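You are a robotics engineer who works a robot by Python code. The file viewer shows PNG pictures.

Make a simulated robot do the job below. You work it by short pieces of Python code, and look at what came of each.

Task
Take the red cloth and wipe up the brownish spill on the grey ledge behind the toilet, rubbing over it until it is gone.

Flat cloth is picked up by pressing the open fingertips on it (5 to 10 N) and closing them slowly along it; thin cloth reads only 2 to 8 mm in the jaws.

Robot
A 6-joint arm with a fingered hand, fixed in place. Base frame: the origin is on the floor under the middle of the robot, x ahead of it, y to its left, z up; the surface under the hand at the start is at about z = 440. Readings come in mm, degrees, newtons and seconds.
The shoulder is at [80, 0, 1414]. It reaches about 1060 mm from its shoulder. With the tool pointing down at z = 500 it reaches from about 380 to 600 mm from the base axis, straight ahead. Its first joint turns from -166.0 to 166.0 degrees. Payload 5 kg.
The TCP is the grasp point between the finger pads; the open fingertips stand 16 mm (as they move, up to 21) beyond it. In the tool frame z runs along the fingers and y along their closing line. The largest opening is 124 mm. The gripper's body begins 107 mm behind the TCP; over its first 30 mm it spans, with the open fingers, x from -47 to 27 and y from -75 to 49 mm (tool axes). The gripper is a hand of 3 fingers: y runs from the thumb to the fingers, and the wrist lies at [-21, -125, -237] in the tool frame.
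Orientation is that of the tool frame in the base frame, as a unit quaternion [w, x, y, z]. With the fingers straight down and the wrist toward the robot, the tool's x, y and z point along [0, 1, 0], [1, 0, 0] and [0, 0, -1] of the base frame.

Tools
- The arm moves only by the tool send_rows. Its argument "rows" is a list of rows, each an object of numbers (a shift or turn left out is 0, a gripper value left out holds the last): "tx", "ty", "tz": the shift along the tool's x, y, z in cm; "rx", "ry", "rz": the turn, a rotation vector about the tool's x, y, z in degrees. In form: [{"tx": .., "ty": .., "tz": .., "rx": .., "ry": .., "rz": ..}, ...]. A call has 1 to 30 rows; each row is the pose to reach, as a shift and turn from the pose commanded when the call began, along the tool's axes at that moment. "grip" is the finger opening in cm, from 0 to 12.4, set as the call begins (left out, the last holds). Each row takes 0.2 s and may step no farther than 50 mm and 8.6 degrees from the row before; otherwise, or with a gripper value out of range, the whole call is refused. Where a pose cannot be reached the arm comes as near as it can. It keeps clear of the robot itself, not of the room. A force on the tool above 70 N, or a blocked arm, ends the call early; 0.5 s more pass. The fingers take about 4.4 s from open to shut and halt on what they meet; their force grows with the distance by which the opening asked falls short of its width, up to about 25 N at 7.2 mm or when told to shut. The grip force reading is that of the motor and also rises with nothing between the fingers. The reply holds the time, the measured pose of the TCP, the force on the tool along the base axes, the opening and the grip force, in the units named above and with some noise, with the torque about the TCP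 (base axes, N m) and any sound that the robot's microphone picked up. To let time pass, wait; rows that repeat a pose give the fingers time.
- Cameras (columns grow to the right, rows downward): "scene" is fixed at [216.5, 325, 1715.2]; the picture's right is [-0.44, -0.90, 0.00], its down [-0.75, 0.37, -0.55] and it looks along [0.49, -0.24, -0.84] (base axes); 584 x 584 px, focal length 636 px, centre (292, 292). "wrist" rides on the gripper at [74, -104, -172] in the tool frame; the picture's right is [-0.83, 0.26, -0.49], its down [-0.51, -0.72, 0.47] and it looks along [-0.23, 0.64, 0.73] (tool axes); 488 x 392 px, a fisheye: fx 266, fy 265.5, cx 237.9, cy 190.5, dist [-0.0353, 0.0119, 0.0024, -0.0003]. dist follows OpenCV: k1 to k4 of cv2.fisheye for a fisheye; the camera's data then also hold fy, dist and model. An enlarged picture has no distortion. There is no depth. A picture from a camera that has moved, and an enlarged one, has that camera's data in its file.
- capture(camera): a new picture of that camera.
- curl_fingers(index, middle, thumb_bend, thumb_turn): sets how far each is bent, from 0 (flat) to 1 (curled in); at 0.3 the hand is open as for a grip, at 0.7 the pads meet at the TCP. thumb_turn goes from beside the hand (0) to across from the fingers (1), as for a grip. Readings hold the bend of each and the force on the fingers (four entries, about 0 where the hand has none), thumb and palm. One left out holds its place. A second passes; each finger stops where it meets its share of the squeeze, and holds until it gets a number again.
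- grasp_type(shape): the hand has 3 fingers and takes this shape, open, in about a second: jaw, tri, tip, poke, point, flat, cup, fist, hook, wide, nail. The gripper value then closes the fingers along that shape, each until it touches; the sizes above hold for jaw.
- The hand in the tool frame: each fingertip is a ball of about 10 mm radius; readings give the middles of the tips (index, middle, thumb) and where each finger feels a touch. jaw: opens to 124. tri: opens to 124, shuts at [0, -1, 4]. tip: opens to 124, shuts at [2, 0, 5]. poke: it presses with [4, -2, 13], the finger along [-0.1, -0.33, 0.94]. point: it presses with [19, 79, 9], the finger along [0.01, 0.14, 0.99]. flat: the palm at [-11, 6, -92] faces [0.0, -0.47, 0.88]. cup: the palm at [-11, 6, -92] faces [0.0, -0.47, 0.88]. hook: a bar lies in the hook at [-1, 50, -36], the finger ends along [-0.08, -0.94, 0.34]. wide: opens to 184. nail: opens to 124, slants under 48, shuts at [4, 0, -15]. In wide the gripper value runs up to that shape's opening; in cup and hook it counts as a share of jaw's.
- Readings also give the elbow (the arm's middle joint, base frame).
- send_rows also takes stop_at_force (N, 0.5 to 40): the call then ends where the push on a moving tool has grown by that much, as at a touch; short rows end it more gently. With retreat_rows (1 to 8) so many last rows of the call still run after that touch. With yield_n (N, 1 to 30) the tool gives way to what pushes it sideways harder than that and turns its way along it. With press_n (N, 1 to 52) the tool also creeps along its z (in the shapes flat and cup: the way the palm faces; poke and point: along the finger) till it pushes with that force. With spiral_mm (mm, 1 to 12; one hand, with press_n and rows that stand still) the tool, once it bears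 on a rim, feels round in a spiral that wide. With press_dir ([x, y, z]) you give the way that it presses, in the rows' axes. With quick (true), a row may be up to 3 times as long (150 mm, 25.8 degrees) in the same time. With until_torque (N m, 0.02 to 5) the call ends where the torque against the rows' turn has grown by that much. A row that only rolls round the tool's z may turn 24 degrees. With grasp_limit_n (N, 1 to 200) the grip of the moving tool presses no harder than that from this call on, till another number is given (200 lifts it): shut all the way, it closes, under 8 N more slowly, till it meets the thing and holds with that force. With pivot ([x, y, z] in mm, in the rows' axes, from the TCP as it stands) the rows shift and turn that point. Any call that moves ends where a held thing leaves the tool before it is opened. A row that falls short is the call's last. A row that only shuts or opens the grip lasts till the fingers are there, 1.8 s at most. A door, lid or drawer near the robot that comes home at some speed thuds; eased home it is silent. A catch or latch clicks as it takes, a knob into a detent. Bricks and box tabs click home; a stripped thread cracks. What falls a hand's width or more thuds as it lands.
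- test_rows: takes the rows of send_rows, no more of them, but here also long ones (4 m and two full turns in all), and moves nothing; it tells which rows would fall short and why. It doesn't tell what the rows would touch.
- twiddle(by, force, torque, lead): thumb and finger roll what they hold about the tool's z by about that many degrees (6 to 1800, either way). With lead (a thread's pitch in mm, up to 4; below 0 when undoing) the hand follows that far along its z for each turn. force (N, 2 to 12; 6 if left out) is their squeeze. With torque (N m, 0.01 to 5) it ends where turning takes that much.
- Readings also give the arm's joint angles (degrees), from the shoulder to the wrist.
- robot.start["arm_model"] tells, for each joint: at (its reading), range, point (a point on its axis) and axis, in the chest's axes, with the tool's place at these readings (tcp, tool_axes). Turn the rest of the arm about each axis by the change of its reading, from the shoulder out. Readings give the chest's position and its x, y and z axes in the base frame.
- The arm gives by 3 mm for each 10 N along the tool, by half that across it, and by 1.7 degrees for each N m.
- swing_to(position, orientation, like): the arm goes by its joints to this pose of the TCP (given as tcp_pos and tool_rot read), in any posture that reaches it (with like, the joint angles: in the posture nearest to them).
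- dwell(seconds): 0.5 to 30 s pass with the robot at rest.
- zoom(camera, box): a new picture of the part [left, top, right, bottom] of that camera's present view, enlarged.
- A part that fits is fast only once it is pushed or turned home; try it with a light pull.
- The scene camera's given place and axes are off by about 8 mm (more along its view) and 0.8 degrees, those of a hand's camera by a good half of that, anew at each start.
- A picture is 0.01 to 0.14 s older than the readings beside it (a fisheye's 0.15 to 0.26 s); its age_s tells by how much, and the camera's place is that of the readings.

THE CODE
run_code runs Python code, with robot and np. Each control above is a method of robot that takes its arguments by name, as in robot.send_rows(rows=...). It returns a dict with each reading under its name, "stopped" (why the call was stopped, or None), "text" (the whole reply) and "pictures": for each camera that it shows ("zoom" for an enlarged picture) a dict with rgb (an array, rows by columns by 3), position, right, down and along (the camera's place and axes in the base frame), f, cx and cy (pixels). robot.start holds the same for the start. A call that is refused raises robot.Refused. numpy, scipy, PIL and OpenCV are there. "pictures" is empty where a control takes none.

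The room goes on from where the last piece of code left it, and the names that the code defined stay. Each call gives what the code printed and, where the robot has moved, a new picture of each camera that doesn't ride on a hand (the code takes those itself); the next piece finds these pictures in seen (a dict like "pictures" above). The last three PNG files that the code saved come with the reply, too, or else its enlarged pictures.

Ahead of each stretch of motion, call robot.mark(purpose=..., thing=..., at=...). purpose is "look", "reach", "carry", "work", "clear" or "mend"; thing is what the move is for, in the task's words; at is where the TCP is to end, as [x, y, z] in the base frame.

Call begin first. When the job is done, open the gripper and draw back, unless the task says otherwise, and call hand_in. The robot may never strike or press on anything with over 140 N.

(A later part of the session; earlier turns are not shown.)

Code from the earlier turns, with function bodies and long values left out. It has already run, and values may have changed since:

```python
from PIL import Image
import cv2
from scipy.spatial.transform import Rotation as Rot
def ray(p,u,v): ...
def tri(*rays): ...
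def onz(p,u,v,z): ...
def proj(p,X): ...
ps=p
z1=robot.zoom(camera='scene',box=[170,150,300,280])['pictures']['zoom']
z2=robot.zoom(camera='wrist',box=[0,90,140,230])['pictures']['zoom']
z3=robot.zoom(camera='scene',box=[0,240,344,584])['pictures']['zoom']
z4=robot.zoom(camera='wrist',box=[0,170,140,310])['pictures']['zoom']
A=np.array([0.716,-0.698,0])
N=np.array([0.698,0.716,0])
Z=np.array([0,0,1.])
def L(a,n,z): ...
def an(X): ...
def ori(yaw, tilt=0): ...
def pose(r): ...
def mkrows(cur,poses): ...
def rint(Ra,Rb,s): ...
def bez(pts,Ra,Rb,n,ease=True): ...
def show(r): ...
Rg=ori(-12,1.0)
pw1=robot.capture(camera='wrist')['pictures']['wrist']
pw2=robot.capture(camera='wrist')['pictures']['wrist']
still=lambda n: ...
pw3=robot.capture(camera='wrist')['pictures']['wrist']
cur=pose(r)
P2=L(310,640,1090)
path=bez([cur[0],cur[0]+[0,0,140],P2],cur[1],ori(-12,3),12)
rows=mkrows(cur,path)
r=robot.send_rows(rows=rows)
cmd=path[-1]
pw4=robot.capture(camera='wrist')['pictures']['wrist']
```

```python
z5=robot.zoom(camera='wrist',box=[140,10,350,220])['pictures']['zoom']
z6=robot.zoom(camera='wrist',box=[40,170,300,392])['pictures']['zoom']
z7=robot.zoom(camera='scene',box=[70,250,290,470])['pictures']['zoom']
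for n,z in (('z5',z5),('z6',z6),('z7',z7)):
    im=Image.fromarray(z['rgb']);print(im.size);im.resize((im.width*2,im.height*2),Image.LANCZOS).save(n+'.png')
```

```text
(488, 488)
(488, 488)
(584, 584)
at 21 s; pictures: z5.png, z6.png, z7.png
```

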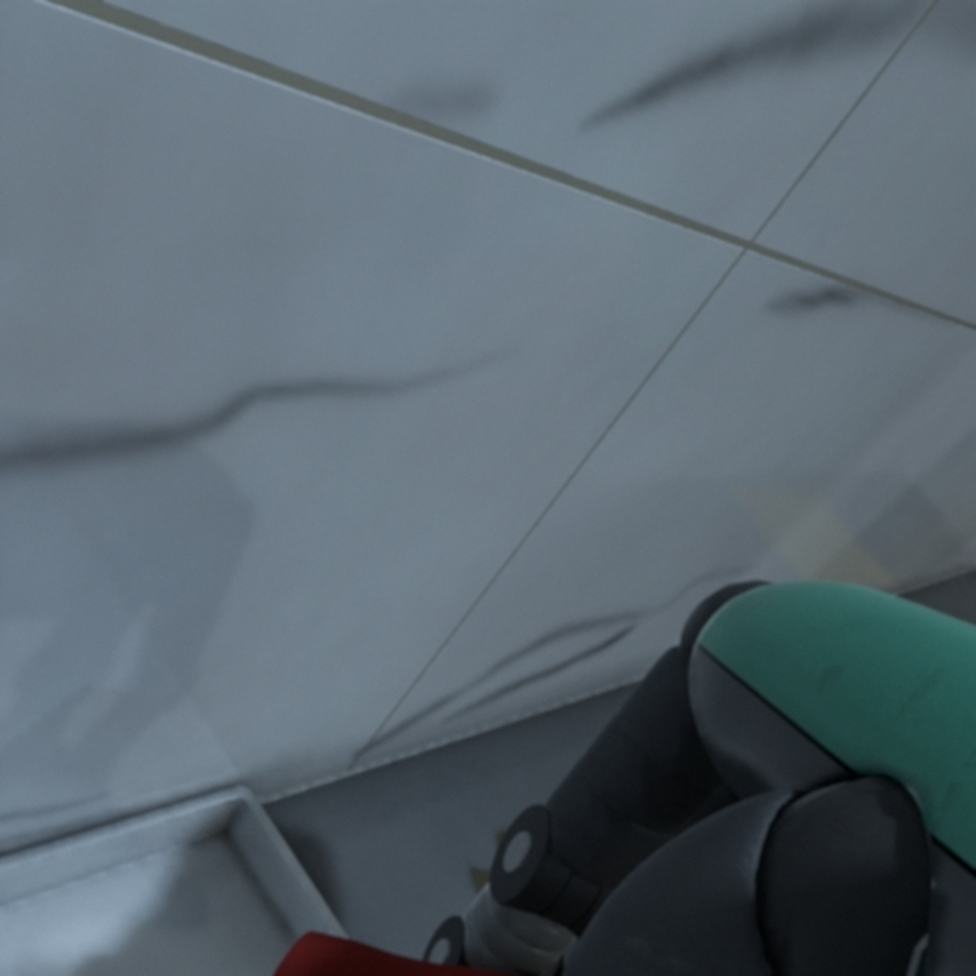

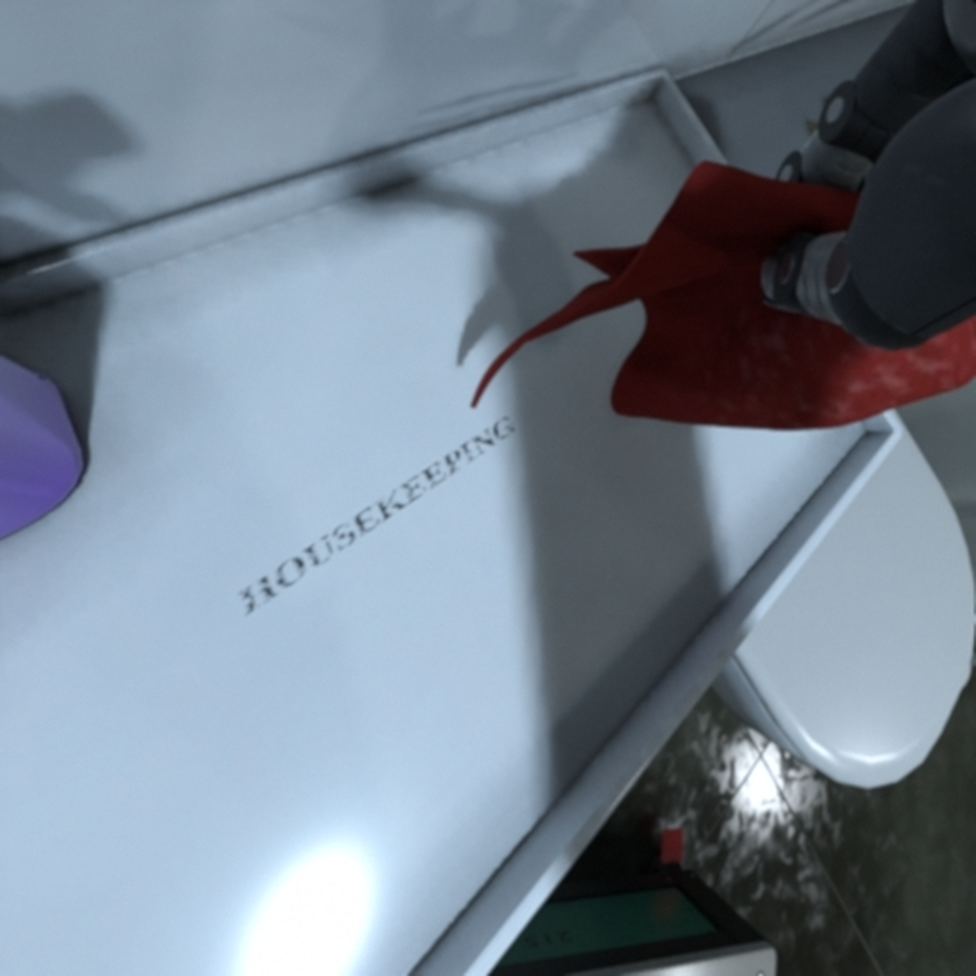

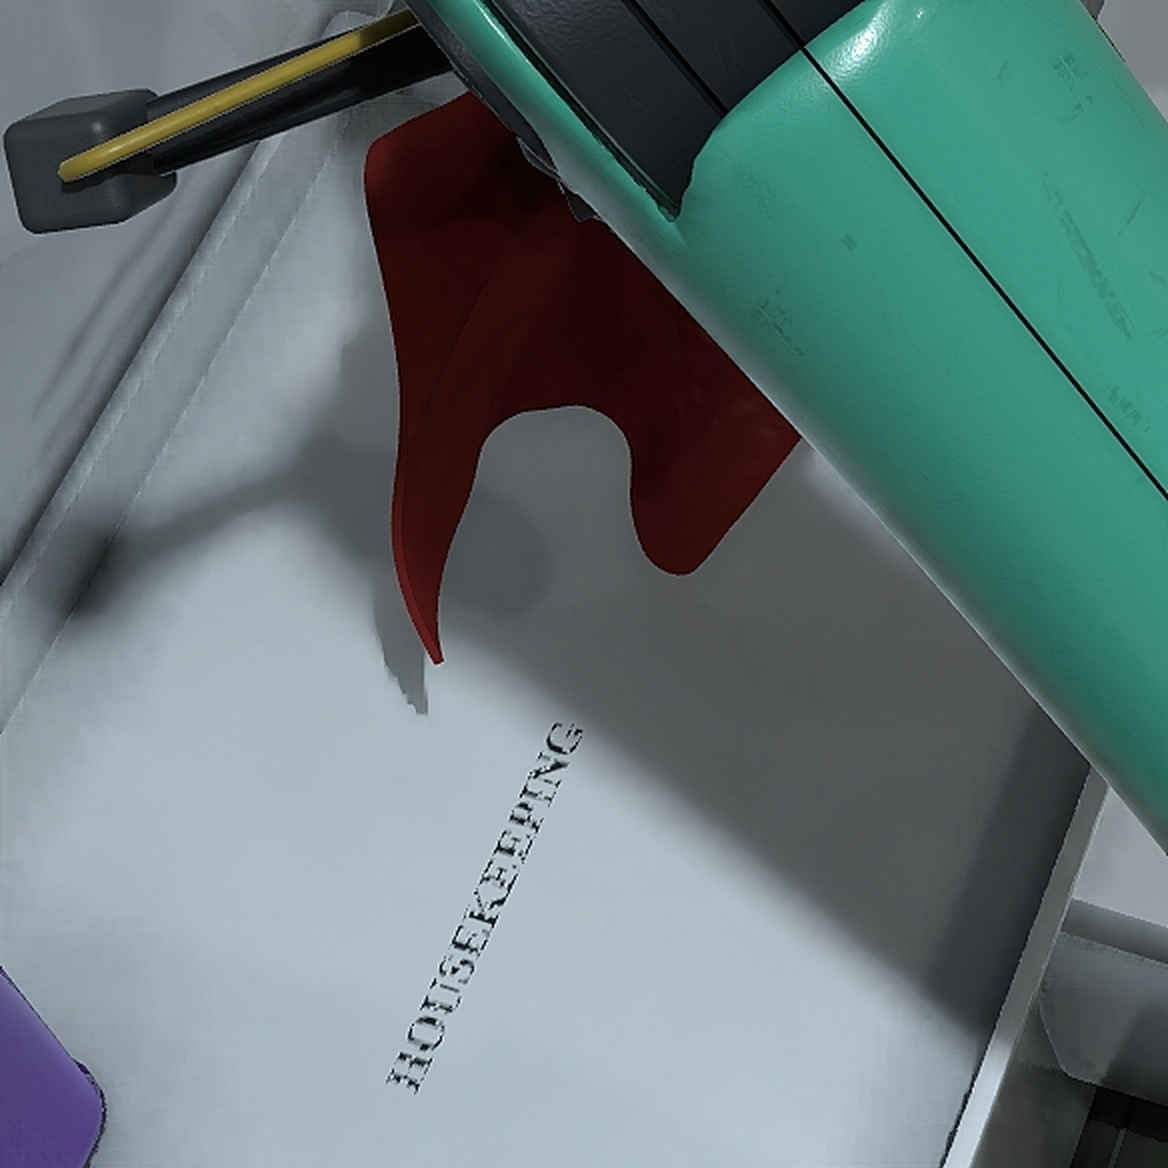

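```python
from scipy.optimize import least_squares
h=lambda u,v:(u/2,v/2)
obs={
'trayB':[(z2,(36,120)),(pw1,h(513,210)),(pw2,h(553,165)),(z5,h(246,787)),(z3,h(456,43))],
'trayF':[(z4,(58,306)),(z6,h(900,424)),(z3,h(1062,205))],
'joint':[(z2,(208,155)),(ps,(157.5,222)),(z5,h(351,768))],
'cross':[(ps,(116.7,73.7)),(z5,h(749,244)),(pw1,h(755,0))],
'H':[(z6,h(246,613)),(z7,h(416,1094))],
'G':[(z6,h(503,428)),(z7,h(565,737))],
'c4':[(z3,h(319,970)),(pw1,h(82,602)),(pw2,h(58,579))],
'c5':[(z3,h(435,1020)),(pw1,h(133,703)),(pw2,h(121,709))],
'c1':[(z3,h(556,368)),(pw1,h(463,374)),(pw2,h(507,319))],
'pillar':[(z3,h(340,1067)),(pw1,h(52,668)),(pw2,h(24,664))],
'trig':[(z3,h(132,486)),(pw1,h(268,75))],
'tip':[(z6,h(473,406)),(z7,h(438,662))],
'low2':[(z6,h(617,410)),(z7,h(682,573))],
'top':[(z6,h(702,163)),(z7,h(372,145))],
}
for i,(a,b) in enumerate([((386,353),(313,316)),((178,312),(278,234)),((185,232),(333,223)),((360,168),(409,265)),((268,360),(267,272)),((395,218),(388,287))]): obs[f's{i}']=[(z1,a),(z2,b)]
obs['s1'].append((z5,h(471,870)))
def isscene(p): return np.allclose(p['position'],ps['position'],atol=3)
def corr(p,c):
    c=c[:6] if isscene(p) else c[6:12]
    M=np.array([p['right'],p['down'],p['along']]).T
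    M2=M@Rot.from_rotvec(c[3:],degrees=True).as_matrix()
    q=dict(p);q['position']=p['position']+M@c[:3];q['right'],q['down'],q['along']=M2.T;return q
names=list(obs)
X0=np.array([tri(*[ray(p_,*uv) for p_,uv in obs[n]])[0] for n in names])
sig=np.array([6,6,10,.6,.6,.6,3.5,3.5,6,.35,.35,.35])
def res(x):
    c=x[:12];X=x[12:].reshape(-1,3);o=list(c/sig);D=dict(zip(names,X))
    for n,Xi in D.items():
        for p_,uv in obs[n]:
            sg=(0.0012 if isscene(p_) else 0.003)*p_['f']
            o+=list((proj(corr(p_,c),Xi)-uv)/sg)
    zs=[D[f's{i}'][2] for i in range(6)]+[D['joint'][2]-2,D['pillar'][2]]
    o+=list((np.array(zs)-np.mean(zs))/1.5)
    o+=list((D['cross']-D['joint'])[:2]/1)
    o+=[(D['trayB'][2]-D['trayF'][2])/1,(D['H'][2]-D['G'][2])/1]
    return np.array(o)
sol=least_squares(res,np.r_[np.zeros(12),X0.ravel()],loss='soft_l1')
cc=sol.x[:12];print(np.round(cc,2).tolist(),sol.cost)
for n,Xi in zip(names,sol.x[12:].reshape(-1,3)): print(n,Xi,an(Xi))
```

```text
[-0.33, 2.8, 11.69, 0.36, 0.43, 0.87, 0.43, -2.12, 0.48, 0.15, -0.11, -0.36] 21.18615312237831
trayB [857.6 271.  927.4] [424.9 792.7 927.4]
trayF [654.6  70.1 927.3] [419.8 507.1 927.3]
joint [916.4 215.6 903.6] [505.6 794.  903.6]
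cross [ 916.4  215.4 1192.5] [ 505.8  793.9 1192.5]
H [553.1 363.4 905.1] [142.4 646.2 905.1]
G [624.3 296.8 905.2] [239.8 648.3 905.2]
c4 [500.  451.  907.3] [ 43.2 671.9 907.3]
c5 [465.6 419.9 905.3] [ 40.3 625.6 905.3]
c1 [692.4 290.1 905.9] [293.3 691.  905.9]
pillar [467.  456.9 901.2] [ 15.4 653.1 901.2]
trig [ 608.3  431.7 1082.8] [ 134.2  733.7 1082.8]
tip [619.2 318.6 979.5] [220.9 660.3 979.5]
low2 [632.6 255.3 946.6] [274.8 624.3 946.6]
top [ 671.1  289.7 1108.1] [ 278.4  675.9 1108.1]
s0 [838.8  74.1 898.1] [548.8 638.5 898.1]
s1 [885.7 136.6 900.5] [538.8 716.1 900.5]
s2 [921.8 118.2 899.8] [577.5 728.1 899.8]
s3 [921.   48.1 900.9] [625.8 677.3 900.9]
s4 [851.1 117.6 901.2] [527.3 678.3 901.2]
s5 [891.3  47.5 901.2] [605.1 656.1 901.2]
at 21 s; pictures: none, as the robot has not moved
```

```python
ZL=900.3
def topview(p,a0=380,a1=820,n0=560,n1=820,sc=2.5,z=ZL):
    q=corr(p,cc)
    aa,nn=np.meshgrid(np.arange(a0,a1,1/sc),np.arange(n1,n0,-1/sc))
    X=aa[...,None]*A+nn[...,None]*N+z*Z-q['position']
    c=np.stack([X@q['right'],X@q['down'],X@q['along']],-1)
    if q.get('model')=='fisheye':
        r_=np.hypot(c[...,0],c[...,1]);th=np.arctan2(r_,c[...,2]);k=q['dist'];td=th*(1+k[0]*th**2+k[1]*th**4+k[2]*th**6+k[3]*th**8)
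        u=q['cx']+q['f']*td*c[...,0]/r_;v=q['cy']+q['fy']*td*c[...,1]/r_
    else:
        u=q['cx']+q['f']*c[...,0]/c[...,2];v=q['cy']+q['f']*c[...,1]/c[...,2]
    im=cv2.remap(np.ascontiguousarray(p['rgb']),u.astype('f'),v.astype('f'),cv2.INTER_CUBIC)
    return im,aa,nn
def grid(im,a0=380,a1=820,n0=560,n1=820,sc=2.5):
    im=im.copy()
    for a in range(400,a1,50): cv2.line(im,(int((a-a0)*sc),0),(int((a-a0)*sc),12),(255,255,0));cv2.putText(im,str(a),(int((a-a0)*sc)+2,24),0,.45,(255,255,0))
    for n in range(600,n1,50): cv2.line(im,(0,int((n1-n)*sc)),(12,int((n1-n)*sc)),(255,255,0));cv2.putText(im,str(n),(14,int((n1-n)*sc)+4),0,.45,(255,255,0))
    return im
im,aa,nn=topview(ps);Image.fromarray(grid(im)).save('top0.png')
im1,_,_=topview(z1);f=cv2.GaussianBlur(im1.astype('f'),(0,0),1.5);m0=(f[...,0]-f[...,2])>5
print('spill a',aa[m0].min(),aa[m0].max(),'n',nn[m0].min(),nn[m0].max(),aa[m0].mean(),nn[m0].mean())
psc=corr(ps,cc)
for n,uv in dict(wall1=(143,251),wall2=(286,0),front1=(261.5,284),front2=(345,90)).items(): print(n,an(onz(psc,*uv,ZL)))
for yaw,t in ((-12,3),(-12,8),(-12,12)):
  for a,n in ((660,690),(640,730),(660,640),(500,740),(500,635)):
    print(yaw,t,a,n,robot.test_rows(rows=mkrows(cmd,[(L(a,n,917),ori(yaw,t))]))['text'][:110])
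```

```text
spill a 529.5999999999915 625.599999999986 n 636.8000000000104 728.4000000000052 574.370680811367 683.3495220331157
wall1 [447.6 794.5 900.3]
wall2 [1171.9  784.8  900.3]
front1 [442.9 594.2 900.3]
front2 [919.1 585.9 900.3]
-12 3 660 690 every row is in reach
fingertips at the last pose, as now bent (base frame): [[959.0, 43.0, 909.0], [954.0, 16
-12 3 640 730 would fall short: row 1 (row 1: the arm is stretched; short by 16.0 mm and 0.0 degrees; no clear posture reach
-12 3 660 640 every row is in reach
fingertips at the last pose, as now bent (base frame): [[924.0, 7.0, 909.0], [919.0, -19
-12 3 500 740 every row is in reach
fingertips at the last pose, as now bent (base frame): [[880.0, 190.0, 909.0], [874.0, 1
-12 3 500 635 every row is in reach
fingertips at the last pose, as now bent (base frame): [[806.0, 115.0, 909.0], [801.0, 8
-12 8 660 690 every row is in reach
fingertips at the last pose, as now bent (base frame): [[960.0, 43.0, 910.0], [954.0, 16
-12 8 640 730 every row is in reach
fingertips at the last pose, as now bent (base frame): [[973.0, 85.0, 910.0], [968.0, 59
-12 8 660 640 every row is in reach
fingertips at the last pose, as now bent (base frame): [[925.0, 7.0, 910.0], [919.0, -19
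-12 8 500 740 every row is in reach
fingertips at the last pose, as now bent (base frame): [[880.0, 190.0, 909.0], [874.0, 1
-12 8 500 635 every row is in reach
fingertips at the last pose, as now bent (base frame): [[807.0, 115.0, 909.0], [801.0, 8
-12 12 660 690 every row is in reach
fingertips at the last pose, as now bent (base frame): [[960.0, 43.0, 910.0], [954.0, 16
-12 12 640 730 every row is in reach
fingertips at the last pose, as now bent (base frame): [[974.0, 85.0, 910.0], [968.0, 59
-12 12 660 640 every row is in reach
fingertips at the last pose, as now bent (base frame): [[925.0, 7.0, 910.0], [919.0, -19
-12 12 500 740 every row is in reach
fingertips at the last pose, as now bent (base frame): [[881.0, 190.0, 910.0], [875.0, 1
-12 12 500 635 every row is in reach
fingertips at the last pose, as now bent (base frame): [[807.0, 115.0, 910.0], [801.0, 8
at 21 s; pictures: scene, top0.png
```

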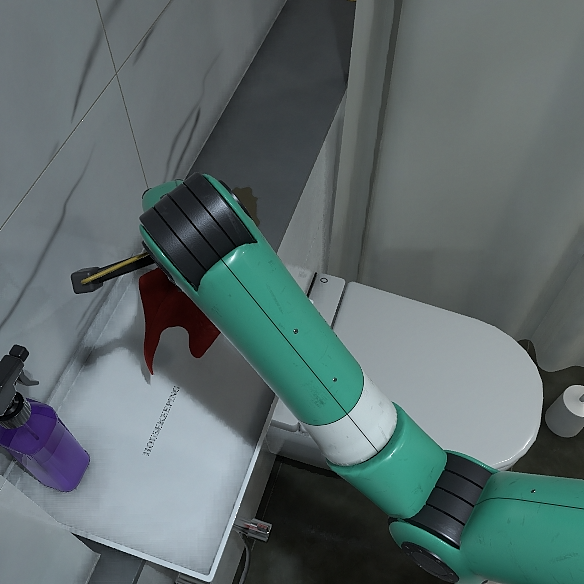

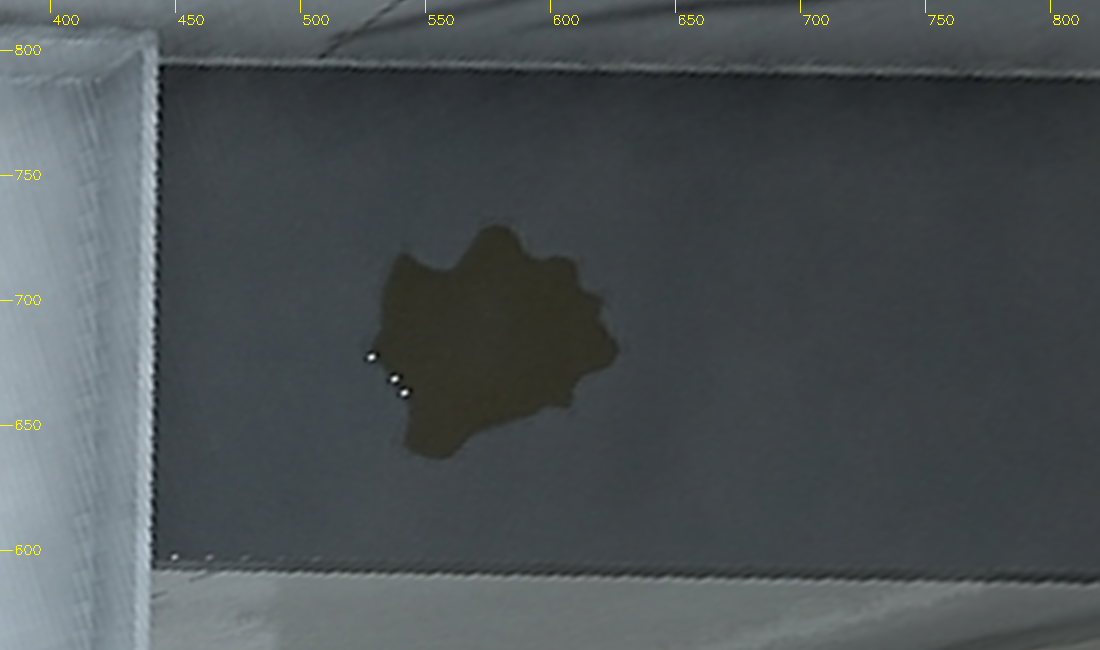

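```python
Rw=ori(-12,7)
robot.mark(purpose='carry',thing='red cloth',at=L(600,683,920).tolist())
path=bez([cmd[0],L(520,675,1105),L(650,692,1095),L(602,683,945)],cmd[1],Rw,17)
print([an(p_).round().tolist() for p_,_ in path])
rows=mkrows(cmd,path)
t=robot.test_rows(rows=rows)['text'];print(t)
if t.startswith('every'):
    r=robot.send_rows(rows=rows);show(r);cmd=path[-1]
    path=[(L(600,683,z),Rw) for z in np.arange(942,908,-3.0)]
    r=robot.send_rows(rows=mkrows(cmd,path),stop_at_force=4);print(r['text'])
    pw5=robot.capture(camera='wrist')['pictures']['wrist']
    Image.fromarray(pw5['rgb']).resize((976,784),Image.LANCZOS).save('wrist5.png')
```

```text
[[321.0, 642.0, 1091.0], [335.0, 644.0, 1092.0], [355.0, 647.0, 1093.0], [378.0, 651.0, 1094.0], [404.0, 655.0, 1095.0], [433.0, 660.0, 1095.0], [464.0, 665.0, 1094.0], [496.0, 670.0, 1092.0], [528.0, 674.0, 1086.0], [559.0, 679.0, 1077.0], [586.0, 682.0, 1061.0], [604.0, 685.0, 1038.0], [611.0, 685.0, 1012.0], [611.0, 685.0, 989.0], [609.0, 684.0, 970.0], [605.0, 683.0, 955.0], [602.0, 683.0, 945.0]]
every row is in reach
fingertips at the last pose, as now bent (base frame): [[913.0, 78.0, 938.0], [907.0, 52.0, 939.0], [893.0, 73.0, 936.0]]
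{'stopped': None, 'time': 24.8, 'tcp_pos': [906.9, 68.3, 942.6], 'tool_rot': [0.046, 0.777, 0.626, 0.037], 'force': [-0.5, 0.8, 0.1], 'torque': [-0.02, 0.04, -0.01], 'gripper_width': 0.3, 'grasp_force': 25.3, 'finger forces': [0.1, 0.1, 0.0, 0.0, 0.1, 0.0], 'joint angles': [-6.7, 42.5, 0.0, 58.1, -15.1, -59.3, 21.9]} a,n,z [601.7 681.9 942.6]
time: 26.6
tcp_pos: [907.8, 69.3, 930.3]
tool_rot: [0.047, 0.777, 0.626, 0.037]
force: [-1.1, -0.2, 3.4]
torque: [0.0, 0.04, 0.0]
gripper_width: 0.3
grasp_force: 24.5
shape: jaw
bend: [0.7, 0.71, 0.68, 1.0]
finger forces: [0.1, 0.0, 0.0, 0.0, 0.0, 0.0]
fingertips: [[12.2, 3.2, 5.5], [-16.0, 2.6, 3.8], [0.5, -15.6, 3.9]]
joint angles: [-6.8, 42.3, 0.0, 56.5, -15.5, -57.7, 22.5]
elbow: [388.5, 36.5, 1134.7]
joints allow a turn about the tool's z of: [40.0, -60.0]
chest position: [0.1, 0.1, 1413.5]
chest axes: [[1.0, 0.0, 0.0001], [0.0, 1.0, 0.0], [-0.0001, 0.0, 1.0]]
stopped in row 7: the force on the tool changed by as much as was asked; the commanded pose now lies on the row's line, as far along as the tool got
at 27 s; pictures: scene, wrist5.png
```

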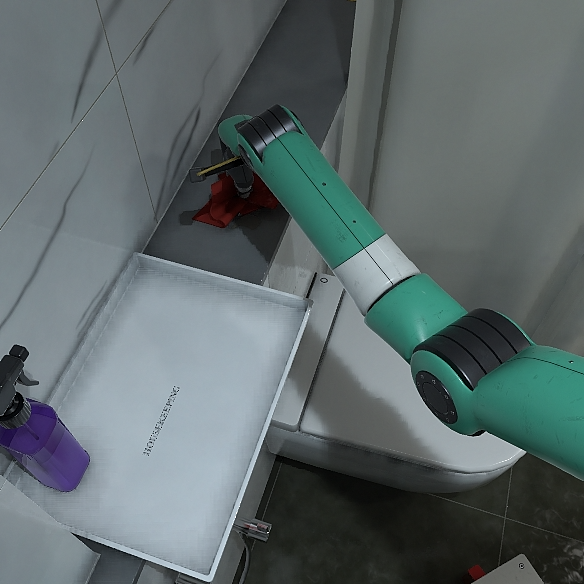

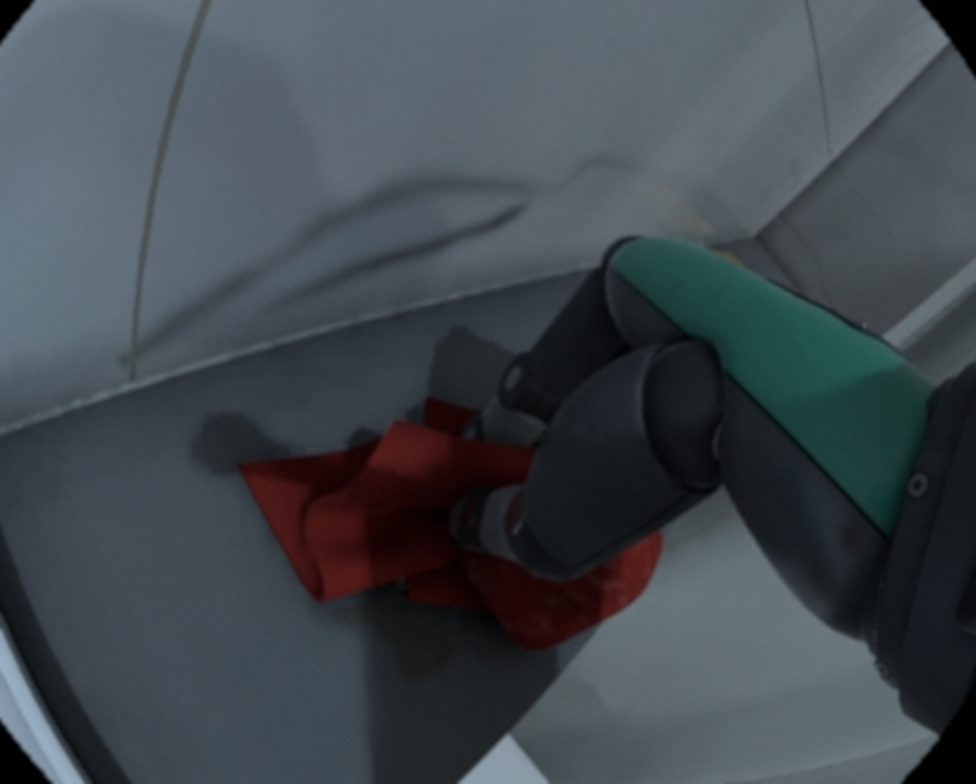

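```python
def strokes(start,wps,z,R,step=21):
    out=[];p0=np.array(start,float)
    for w_ in wps:
        w_=np.array(w_,float);n=max(2,int(np.ceil(np.linalg.norm(w_-p0)/step)))
        for i in range(1,n+1):
            u=i/n;s_=0.3*u+0.7*(1-np.cos(np.pi*u))/2;sn=min(1,u*2.5)
            out.append((L(p0[0]+(w_[0]-p0[0])*s_,p0[1]+(w_[1]-p0[1])*sn,z),R))
        p0=w_
    return out
cur=(np.array(r['tcp_pos']),Rw)
pd=(Rw.T@np.array([0,0,-1.])).tolist()
path=strokes(an(cur[0])[:2],[(522,662),(632,650),(520,678),(640,702)],cur[0][2],Rw,step=18)
print(len(path))
rows=mkrows(cur,path)
t=robot.test_rows(rows=rows)['text'];print(t)
if t.startswith('every'):
    robot.mark(purpose='work',thing='brownish spill on the grey ledge',at=path[-1][0].tolist())
    r=robot.send_rows(rows=rows,press_n=8,press_dir=pd);print(r['text']);print(an(np.array(r['tcp_pos'])))
    pw6=robot.capture(camera='wrist')['pictures']['wrist']
    Image.fromarray(pw6['rgb']).resize((976,784),Image.LANCZOS).save('wrist6.png')
    z8=robot.zoom(camera='scene',box=[150,120,320,290])['pictures']['zoom'];Image.fromarray(z8['rgb']).save('z8.png')
```

```text
26
every row is in reach
fingertips at the last pose, as now bent (base frame): [[952.0, 66.0, 925.0], [946.0, 40.0, 926.0], [931.0, 61.0, 924.0]]
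time: 32.3
tcp_pos: [948.2, 58.7, 924.7]
tool_rot: [0.047, 0.776, 0.627, 0.038]
force: [-3.4, 3.2, 7.6]
torque: [0.02, 0.07, -0.04]
gripper_width: 0.3
grasp_force: 25.2
shape: jaw
bend: [0.7, 0.72, 0.68, 1.0]
finger forces: [0.1, 0.0, 0.1, 0.1, 0.1, 0.1]
fingertips: [[12.2, 3.2, 5.5], [-16.0, 2.6, 3.8], [0.4, -16.0, 3.7]]
joint angles: [-5.5, 51.5, 0.0, 38.3, -16.4, -48.5, 24.1]
elbow: [429.3, 34.3, 1189.2]
joints allow a turn about the tool's z of: [20.0, -40.0]
chest position: [-0.2, 0.2, 1413.5]
chest axes: [[1.0, 0.0, 0.0003], [0.0, 1.0, -0.0001], [-0.0003, 0.0001, 1.0]]
[637.9 703.9 924.7]
at 32 s; pictures: scene, wrist6.png, z8.png
```

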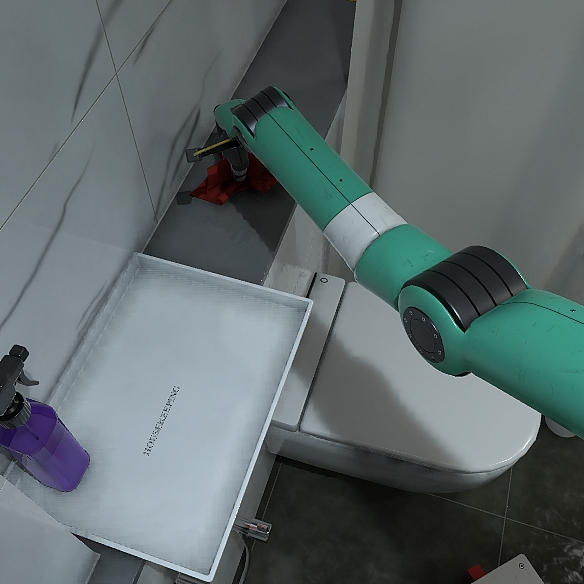

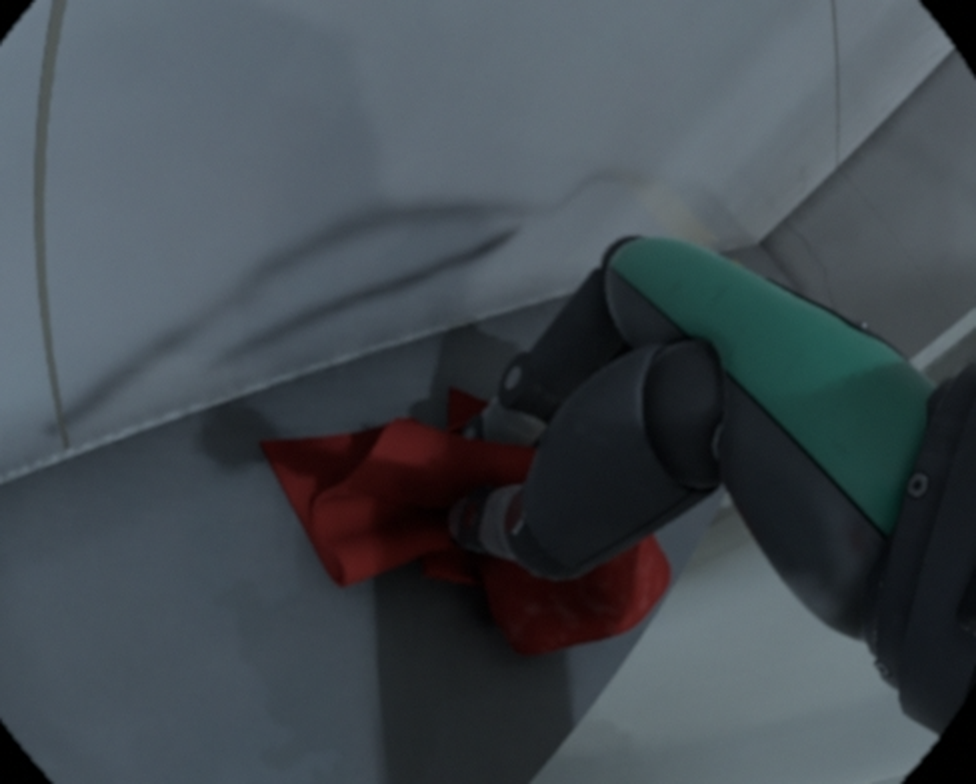

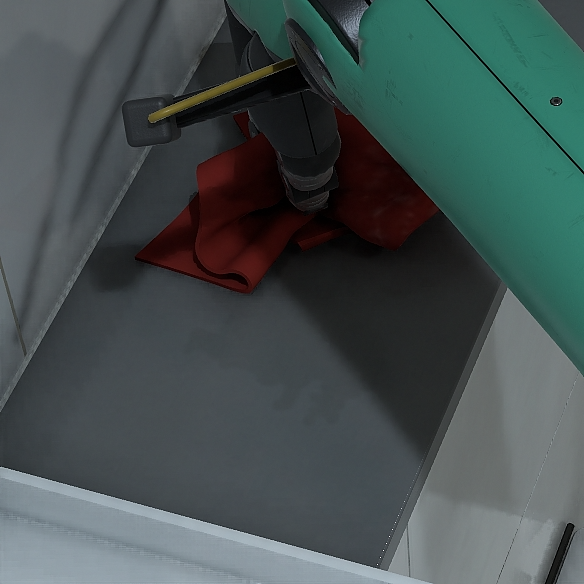

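```python
def enh(im,lo=40,hi=100):
    f=cv2.GaussianBlur(im.astype('f'),(0,0),1.2);return np.clip((f-lo)/(hi-lo)*255,0,255).astype('uint8')
Image.fromarray(grid(enh(topview(z8)[0]))).save('t1.png')
Image.fromarray(grid(enh(topview(pw6)[0],35,110))).save('t2.png')
Image.fromarray(grid(enh(topview(z1)[0]))).save('t3.png')
```

```text
at 32 s; pictures: t1.png, t2.png, t3.png
```

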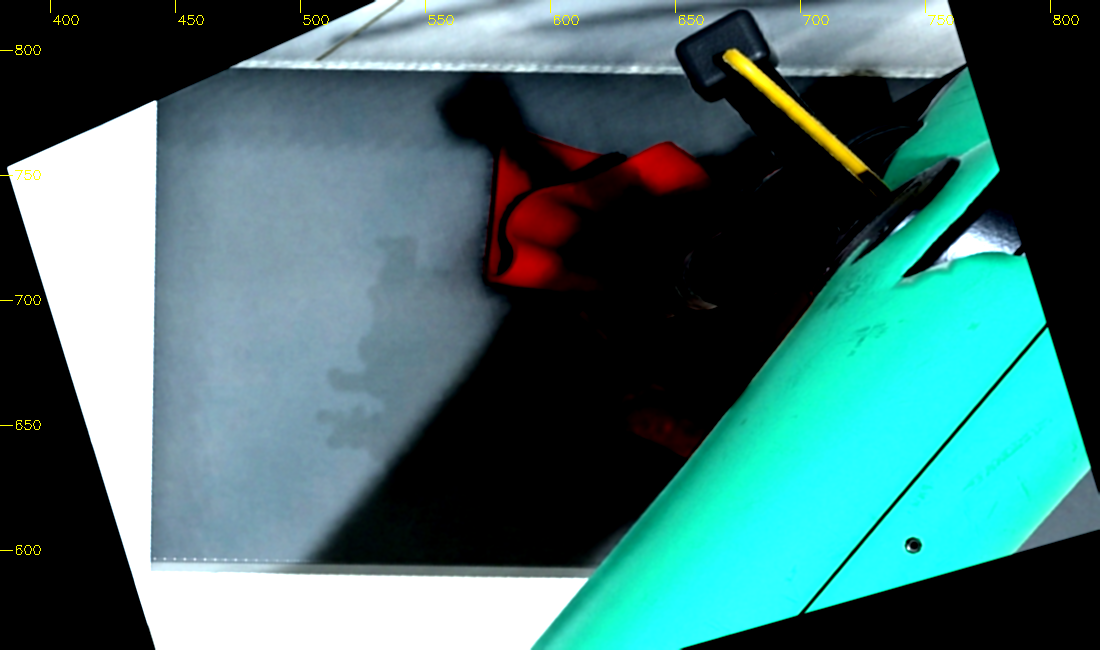

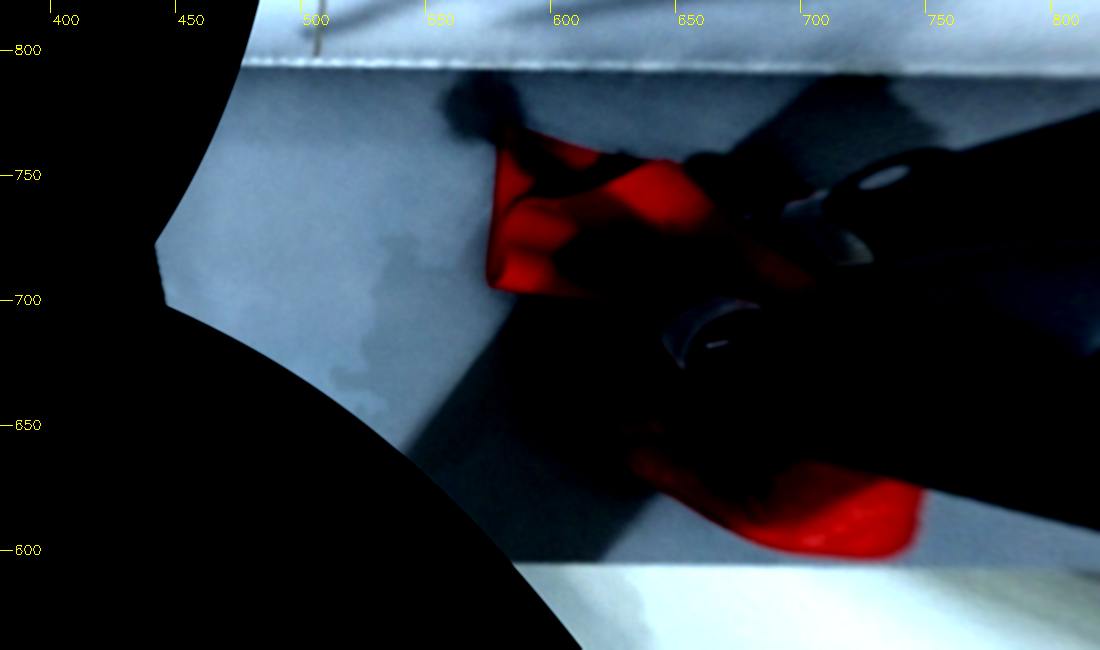

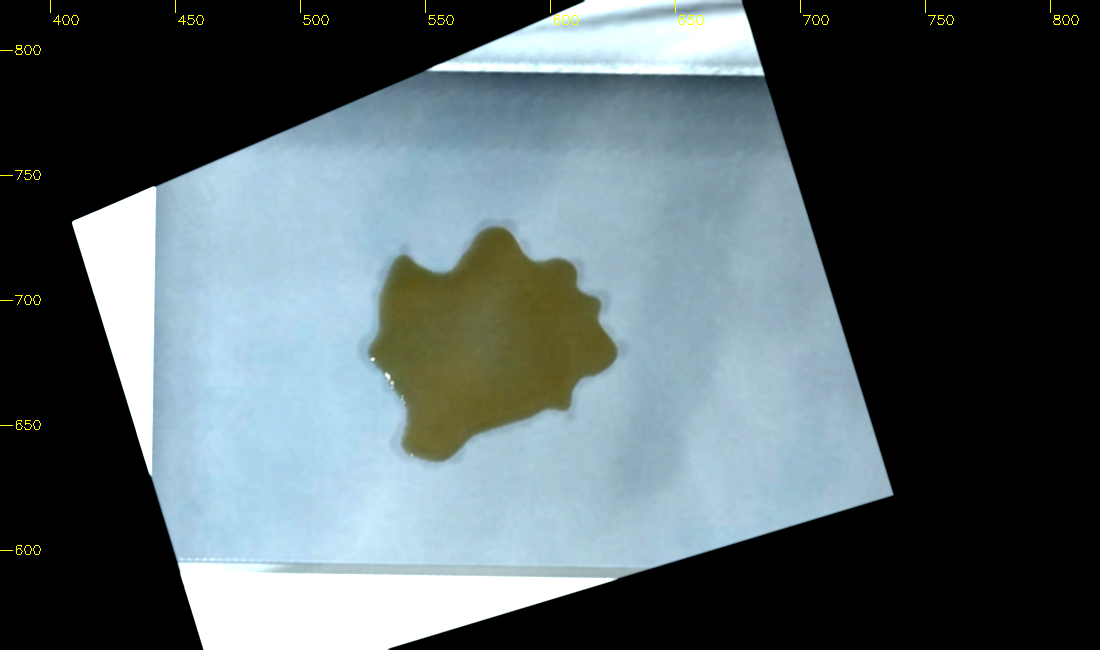

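```python
cur=(L(640,702,924.7),Rw)
path=strokes((640,702),[(510,720),(636,694),(498,660),(700,645)],cur[0][2],Rw,step=22)
print(len(path))
rows=mkrows(cur,path)
t=robot.test_rows(rows=rows)['text'];print(t)
if t.startswith('every'):
    robot.mark(purpose='work',thing='brownish spill on the grey ledge',at=path[-1][0].tolist())
    r=robot.send_rows(rows=rows,press_n=8,press_dir=pd);print(r['text']);print(an(np.array(r['tcp_pos'])))
    pw7=robot.capture(camera='wrist')['pictures']['wrist']
    Image.fromarray(pw7['rgb']).resize((976,784),Image.LANCZOS).save('wrist7.png')
    z9=robot.zoom(camera='scene',box=[150,120,320,290])['pictures']['zoom'];Image.fromarray(z9['rgb']).save('z9.png')
    Image.fromarray(grid(enh(topview(z9)[0],25,95))).save('t1.png')
```

```text
29
every row is in reach
fingertips at the last pose, as now bent (base frame): [[956.0, -16.0, 917.0], [950.0, -43.0, 918.0], [935.0, -23.0, 915.0]]
time: 38.6
tcp_pos: [950.0, -24.1, 925.8]
tool_rot: [0.046, 0.776, 0.628, 0.038]
force: [-0.8, 2.8, 7.5]
torque: [0.01, 0.12, -0.04]
gripper_width: 0.3
grasp_force: 24.9
shape: jaw
bend: [0.7, 0.72, 0.68, 1.0]
finger forces: [0.0, 0.0, 0.1, 0.0, 0.1, 0.1]
fingertips: [[12.2, 3.2, 5.5], [-16.0, 2.6, 3.8], [0.4, -16.0, 3.7]]
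joint angles: [1.1, 51.5, 0.0, 38.4, -10.5, -47.0, 15.3]
elbow: [430.4, -7.2, 1185.7]
joints allow a turn about the tool's z of: [30.0, -30.0]
chest position: [-0.1, 0.2, 1413.5]
chest axes: [[1.0, 0.0, 0.0003], [0.0, 1.0, -0.0001], [-0.0003, 0.0001, 1.0]]
[697.  645.8 925.8]
at 39 s; pictures: scene, wrist7.png, z9.png, t1.png
```

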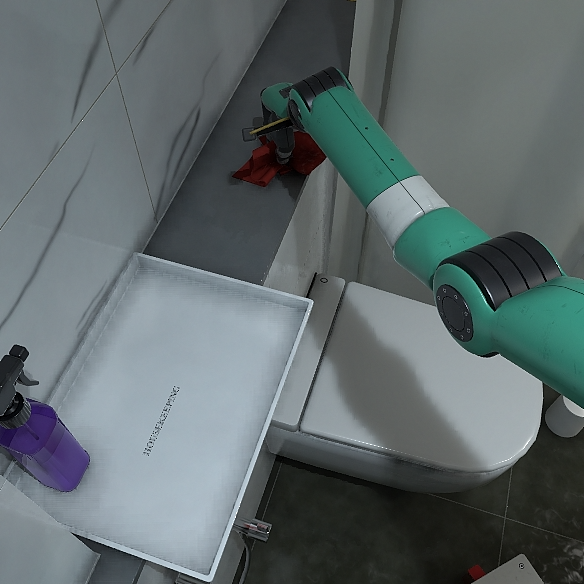

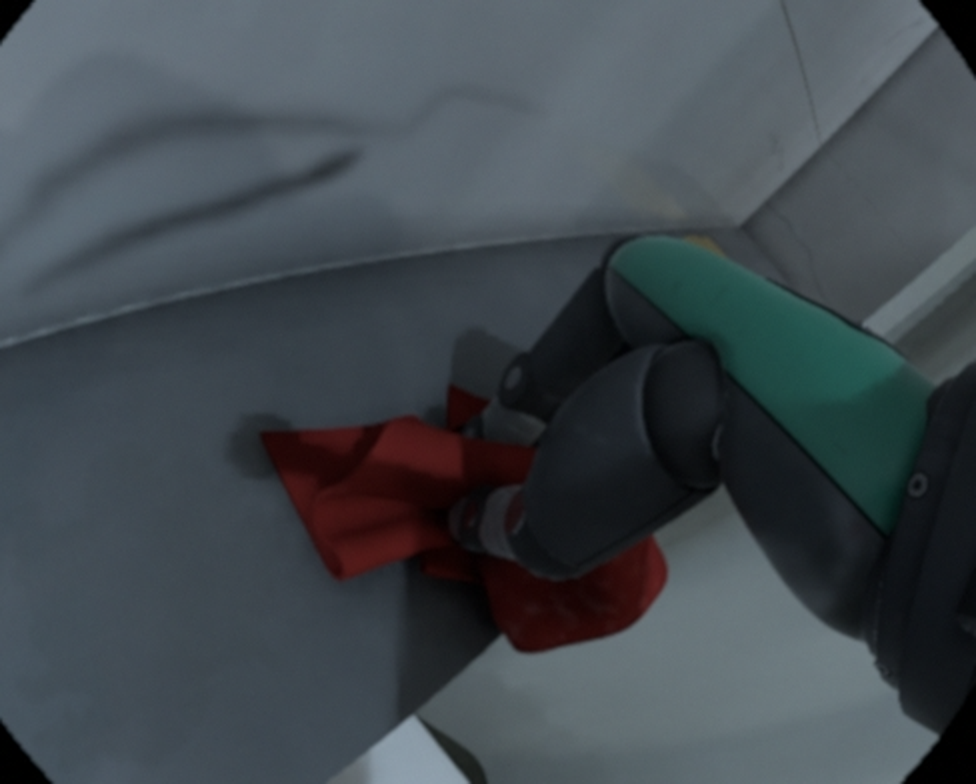

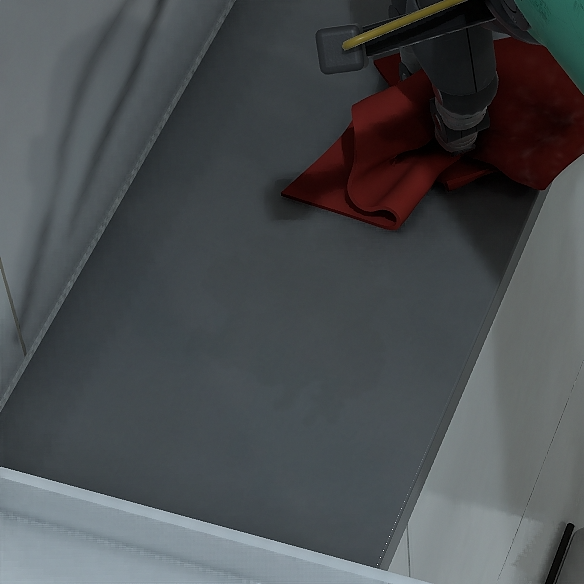

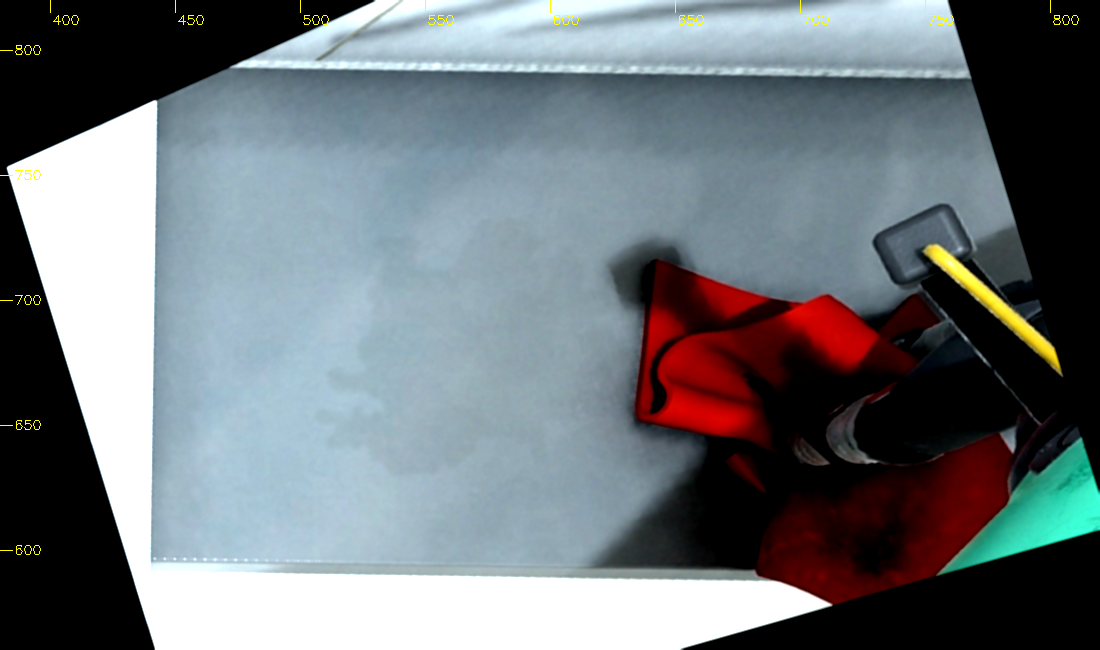

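```python
cur=(L(700,645,925),Rw)
Pend=L(200,628,940)
path=bez([cur[0],L(690,645,1160),L(450,640,1130),L(190,628,1190),Pend],Rw,Rg,26)
print([an(p_).round().tolist() for p_,_ in path])
rows=mkrows(cur,path)
t=robot.test_rows(rows=rows)['text'];print(t)
if t.startswith('every'):
    robot.mark(purpose='carry',thing='red cloth',at=Pend.tolist())
    r=robot.send_rows(rows=rows);print(r['text']);print(an(np.array(r['tcp_pos'])));cmd=path[-1]
    pw8=robot.capture(camera='wrist')['pictures']['wrist']
    Image.fromarray(pw8['rgb']).resize((976,784),Image.LANCZOS).save('wrist8.png')
    z10=robot.zoom(camera='scene',box=[140,90,340,290])['pictures']['zoom'];Image.fromarray(z10['rgb']).save('z10.png')
    Image.fromarray(grid(enh(topview(z10)[0],25,95))).save('t1.png')
```

```text
[[699.0, 645.0, 936.0], [698.0, 645.0, 951.0], [694.0, 645.0, 969.0], [689.0, 645.0, 990.0], [679.0, 645.0, 1012.0], [665.0, 644.0, 1035.0], [645.0, 644.0, 1058.0], [620.0, 643.0, 1078.0], [591.0, 642.0, 1094.0], [558.0, 641.0, 1108.0], [522.0, 640.0, 1117.0], [485.0, 639.0, 1124.0], [447.0, 638.0, 1128.0], [409.0, 636.0, 1128.0], [372.0, 635.0, 1126.0], [336.0, 634.0, 1119.0], [302.0, 632.0, 1109.0], [271.0, 631.0, 1094.0], [245.0, 630.0, 1075.0], [226.0, 629.0, 1053.0], [213.0, 629.0, 1029.0], [206.0, 628.0, 1005.0], [202.0, 628.0, 984.0], [200.0, 628.0, 966.0], [200.0, 628.0, 951.0], [200.0, 628.0, 940.0]]
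every row is in reach
fingertips at the last pose, as now bent (base frame): [[586.0, 321.0, 931.0], [580.0, 295.0, 932.0], [565.0, 315.0, 931.0]]
time: 44.2
tcp_pos: [581.6, 310.1, 935.8]
tool_rot: [0.007, 0.778, 0.628, 0.007]
force: [0.4, 0.3, 0.4]
torque: [-0.02, 0.01, 0.0]
gripper_width: 0.3
grasp_force: 24.7
shape: jaw
bend: [0.7, 0.72, 0.68, 1.0]
finger forces: [0.0, 0.1, 0.0, 0.0, 0.0, 0.0]
fingertips: [[12.2, 3.2, 5.5], [-16.0, 2.6, 3.8], [0.4, -16.0, 3.7]]
joint angles: [-40.6, 15.3, 0.0, 104.3, -29.4, -93.6, 44.0]
elbow: [192.2, 97.6, 1022.0]
joints allow a turn about the tool's z of: [40.0, -140.0]
chest position: [0.2, 0.1, 1413.5]
chest axes: [[1.0, 0.0, 0.0], [0.0, 1.0, 0.0], [0.0, 0.0, 1.0]]
[200.  628.  935.8]
at 44 s; pictures: scene, wrist8.png, z10.png, t1.png
```

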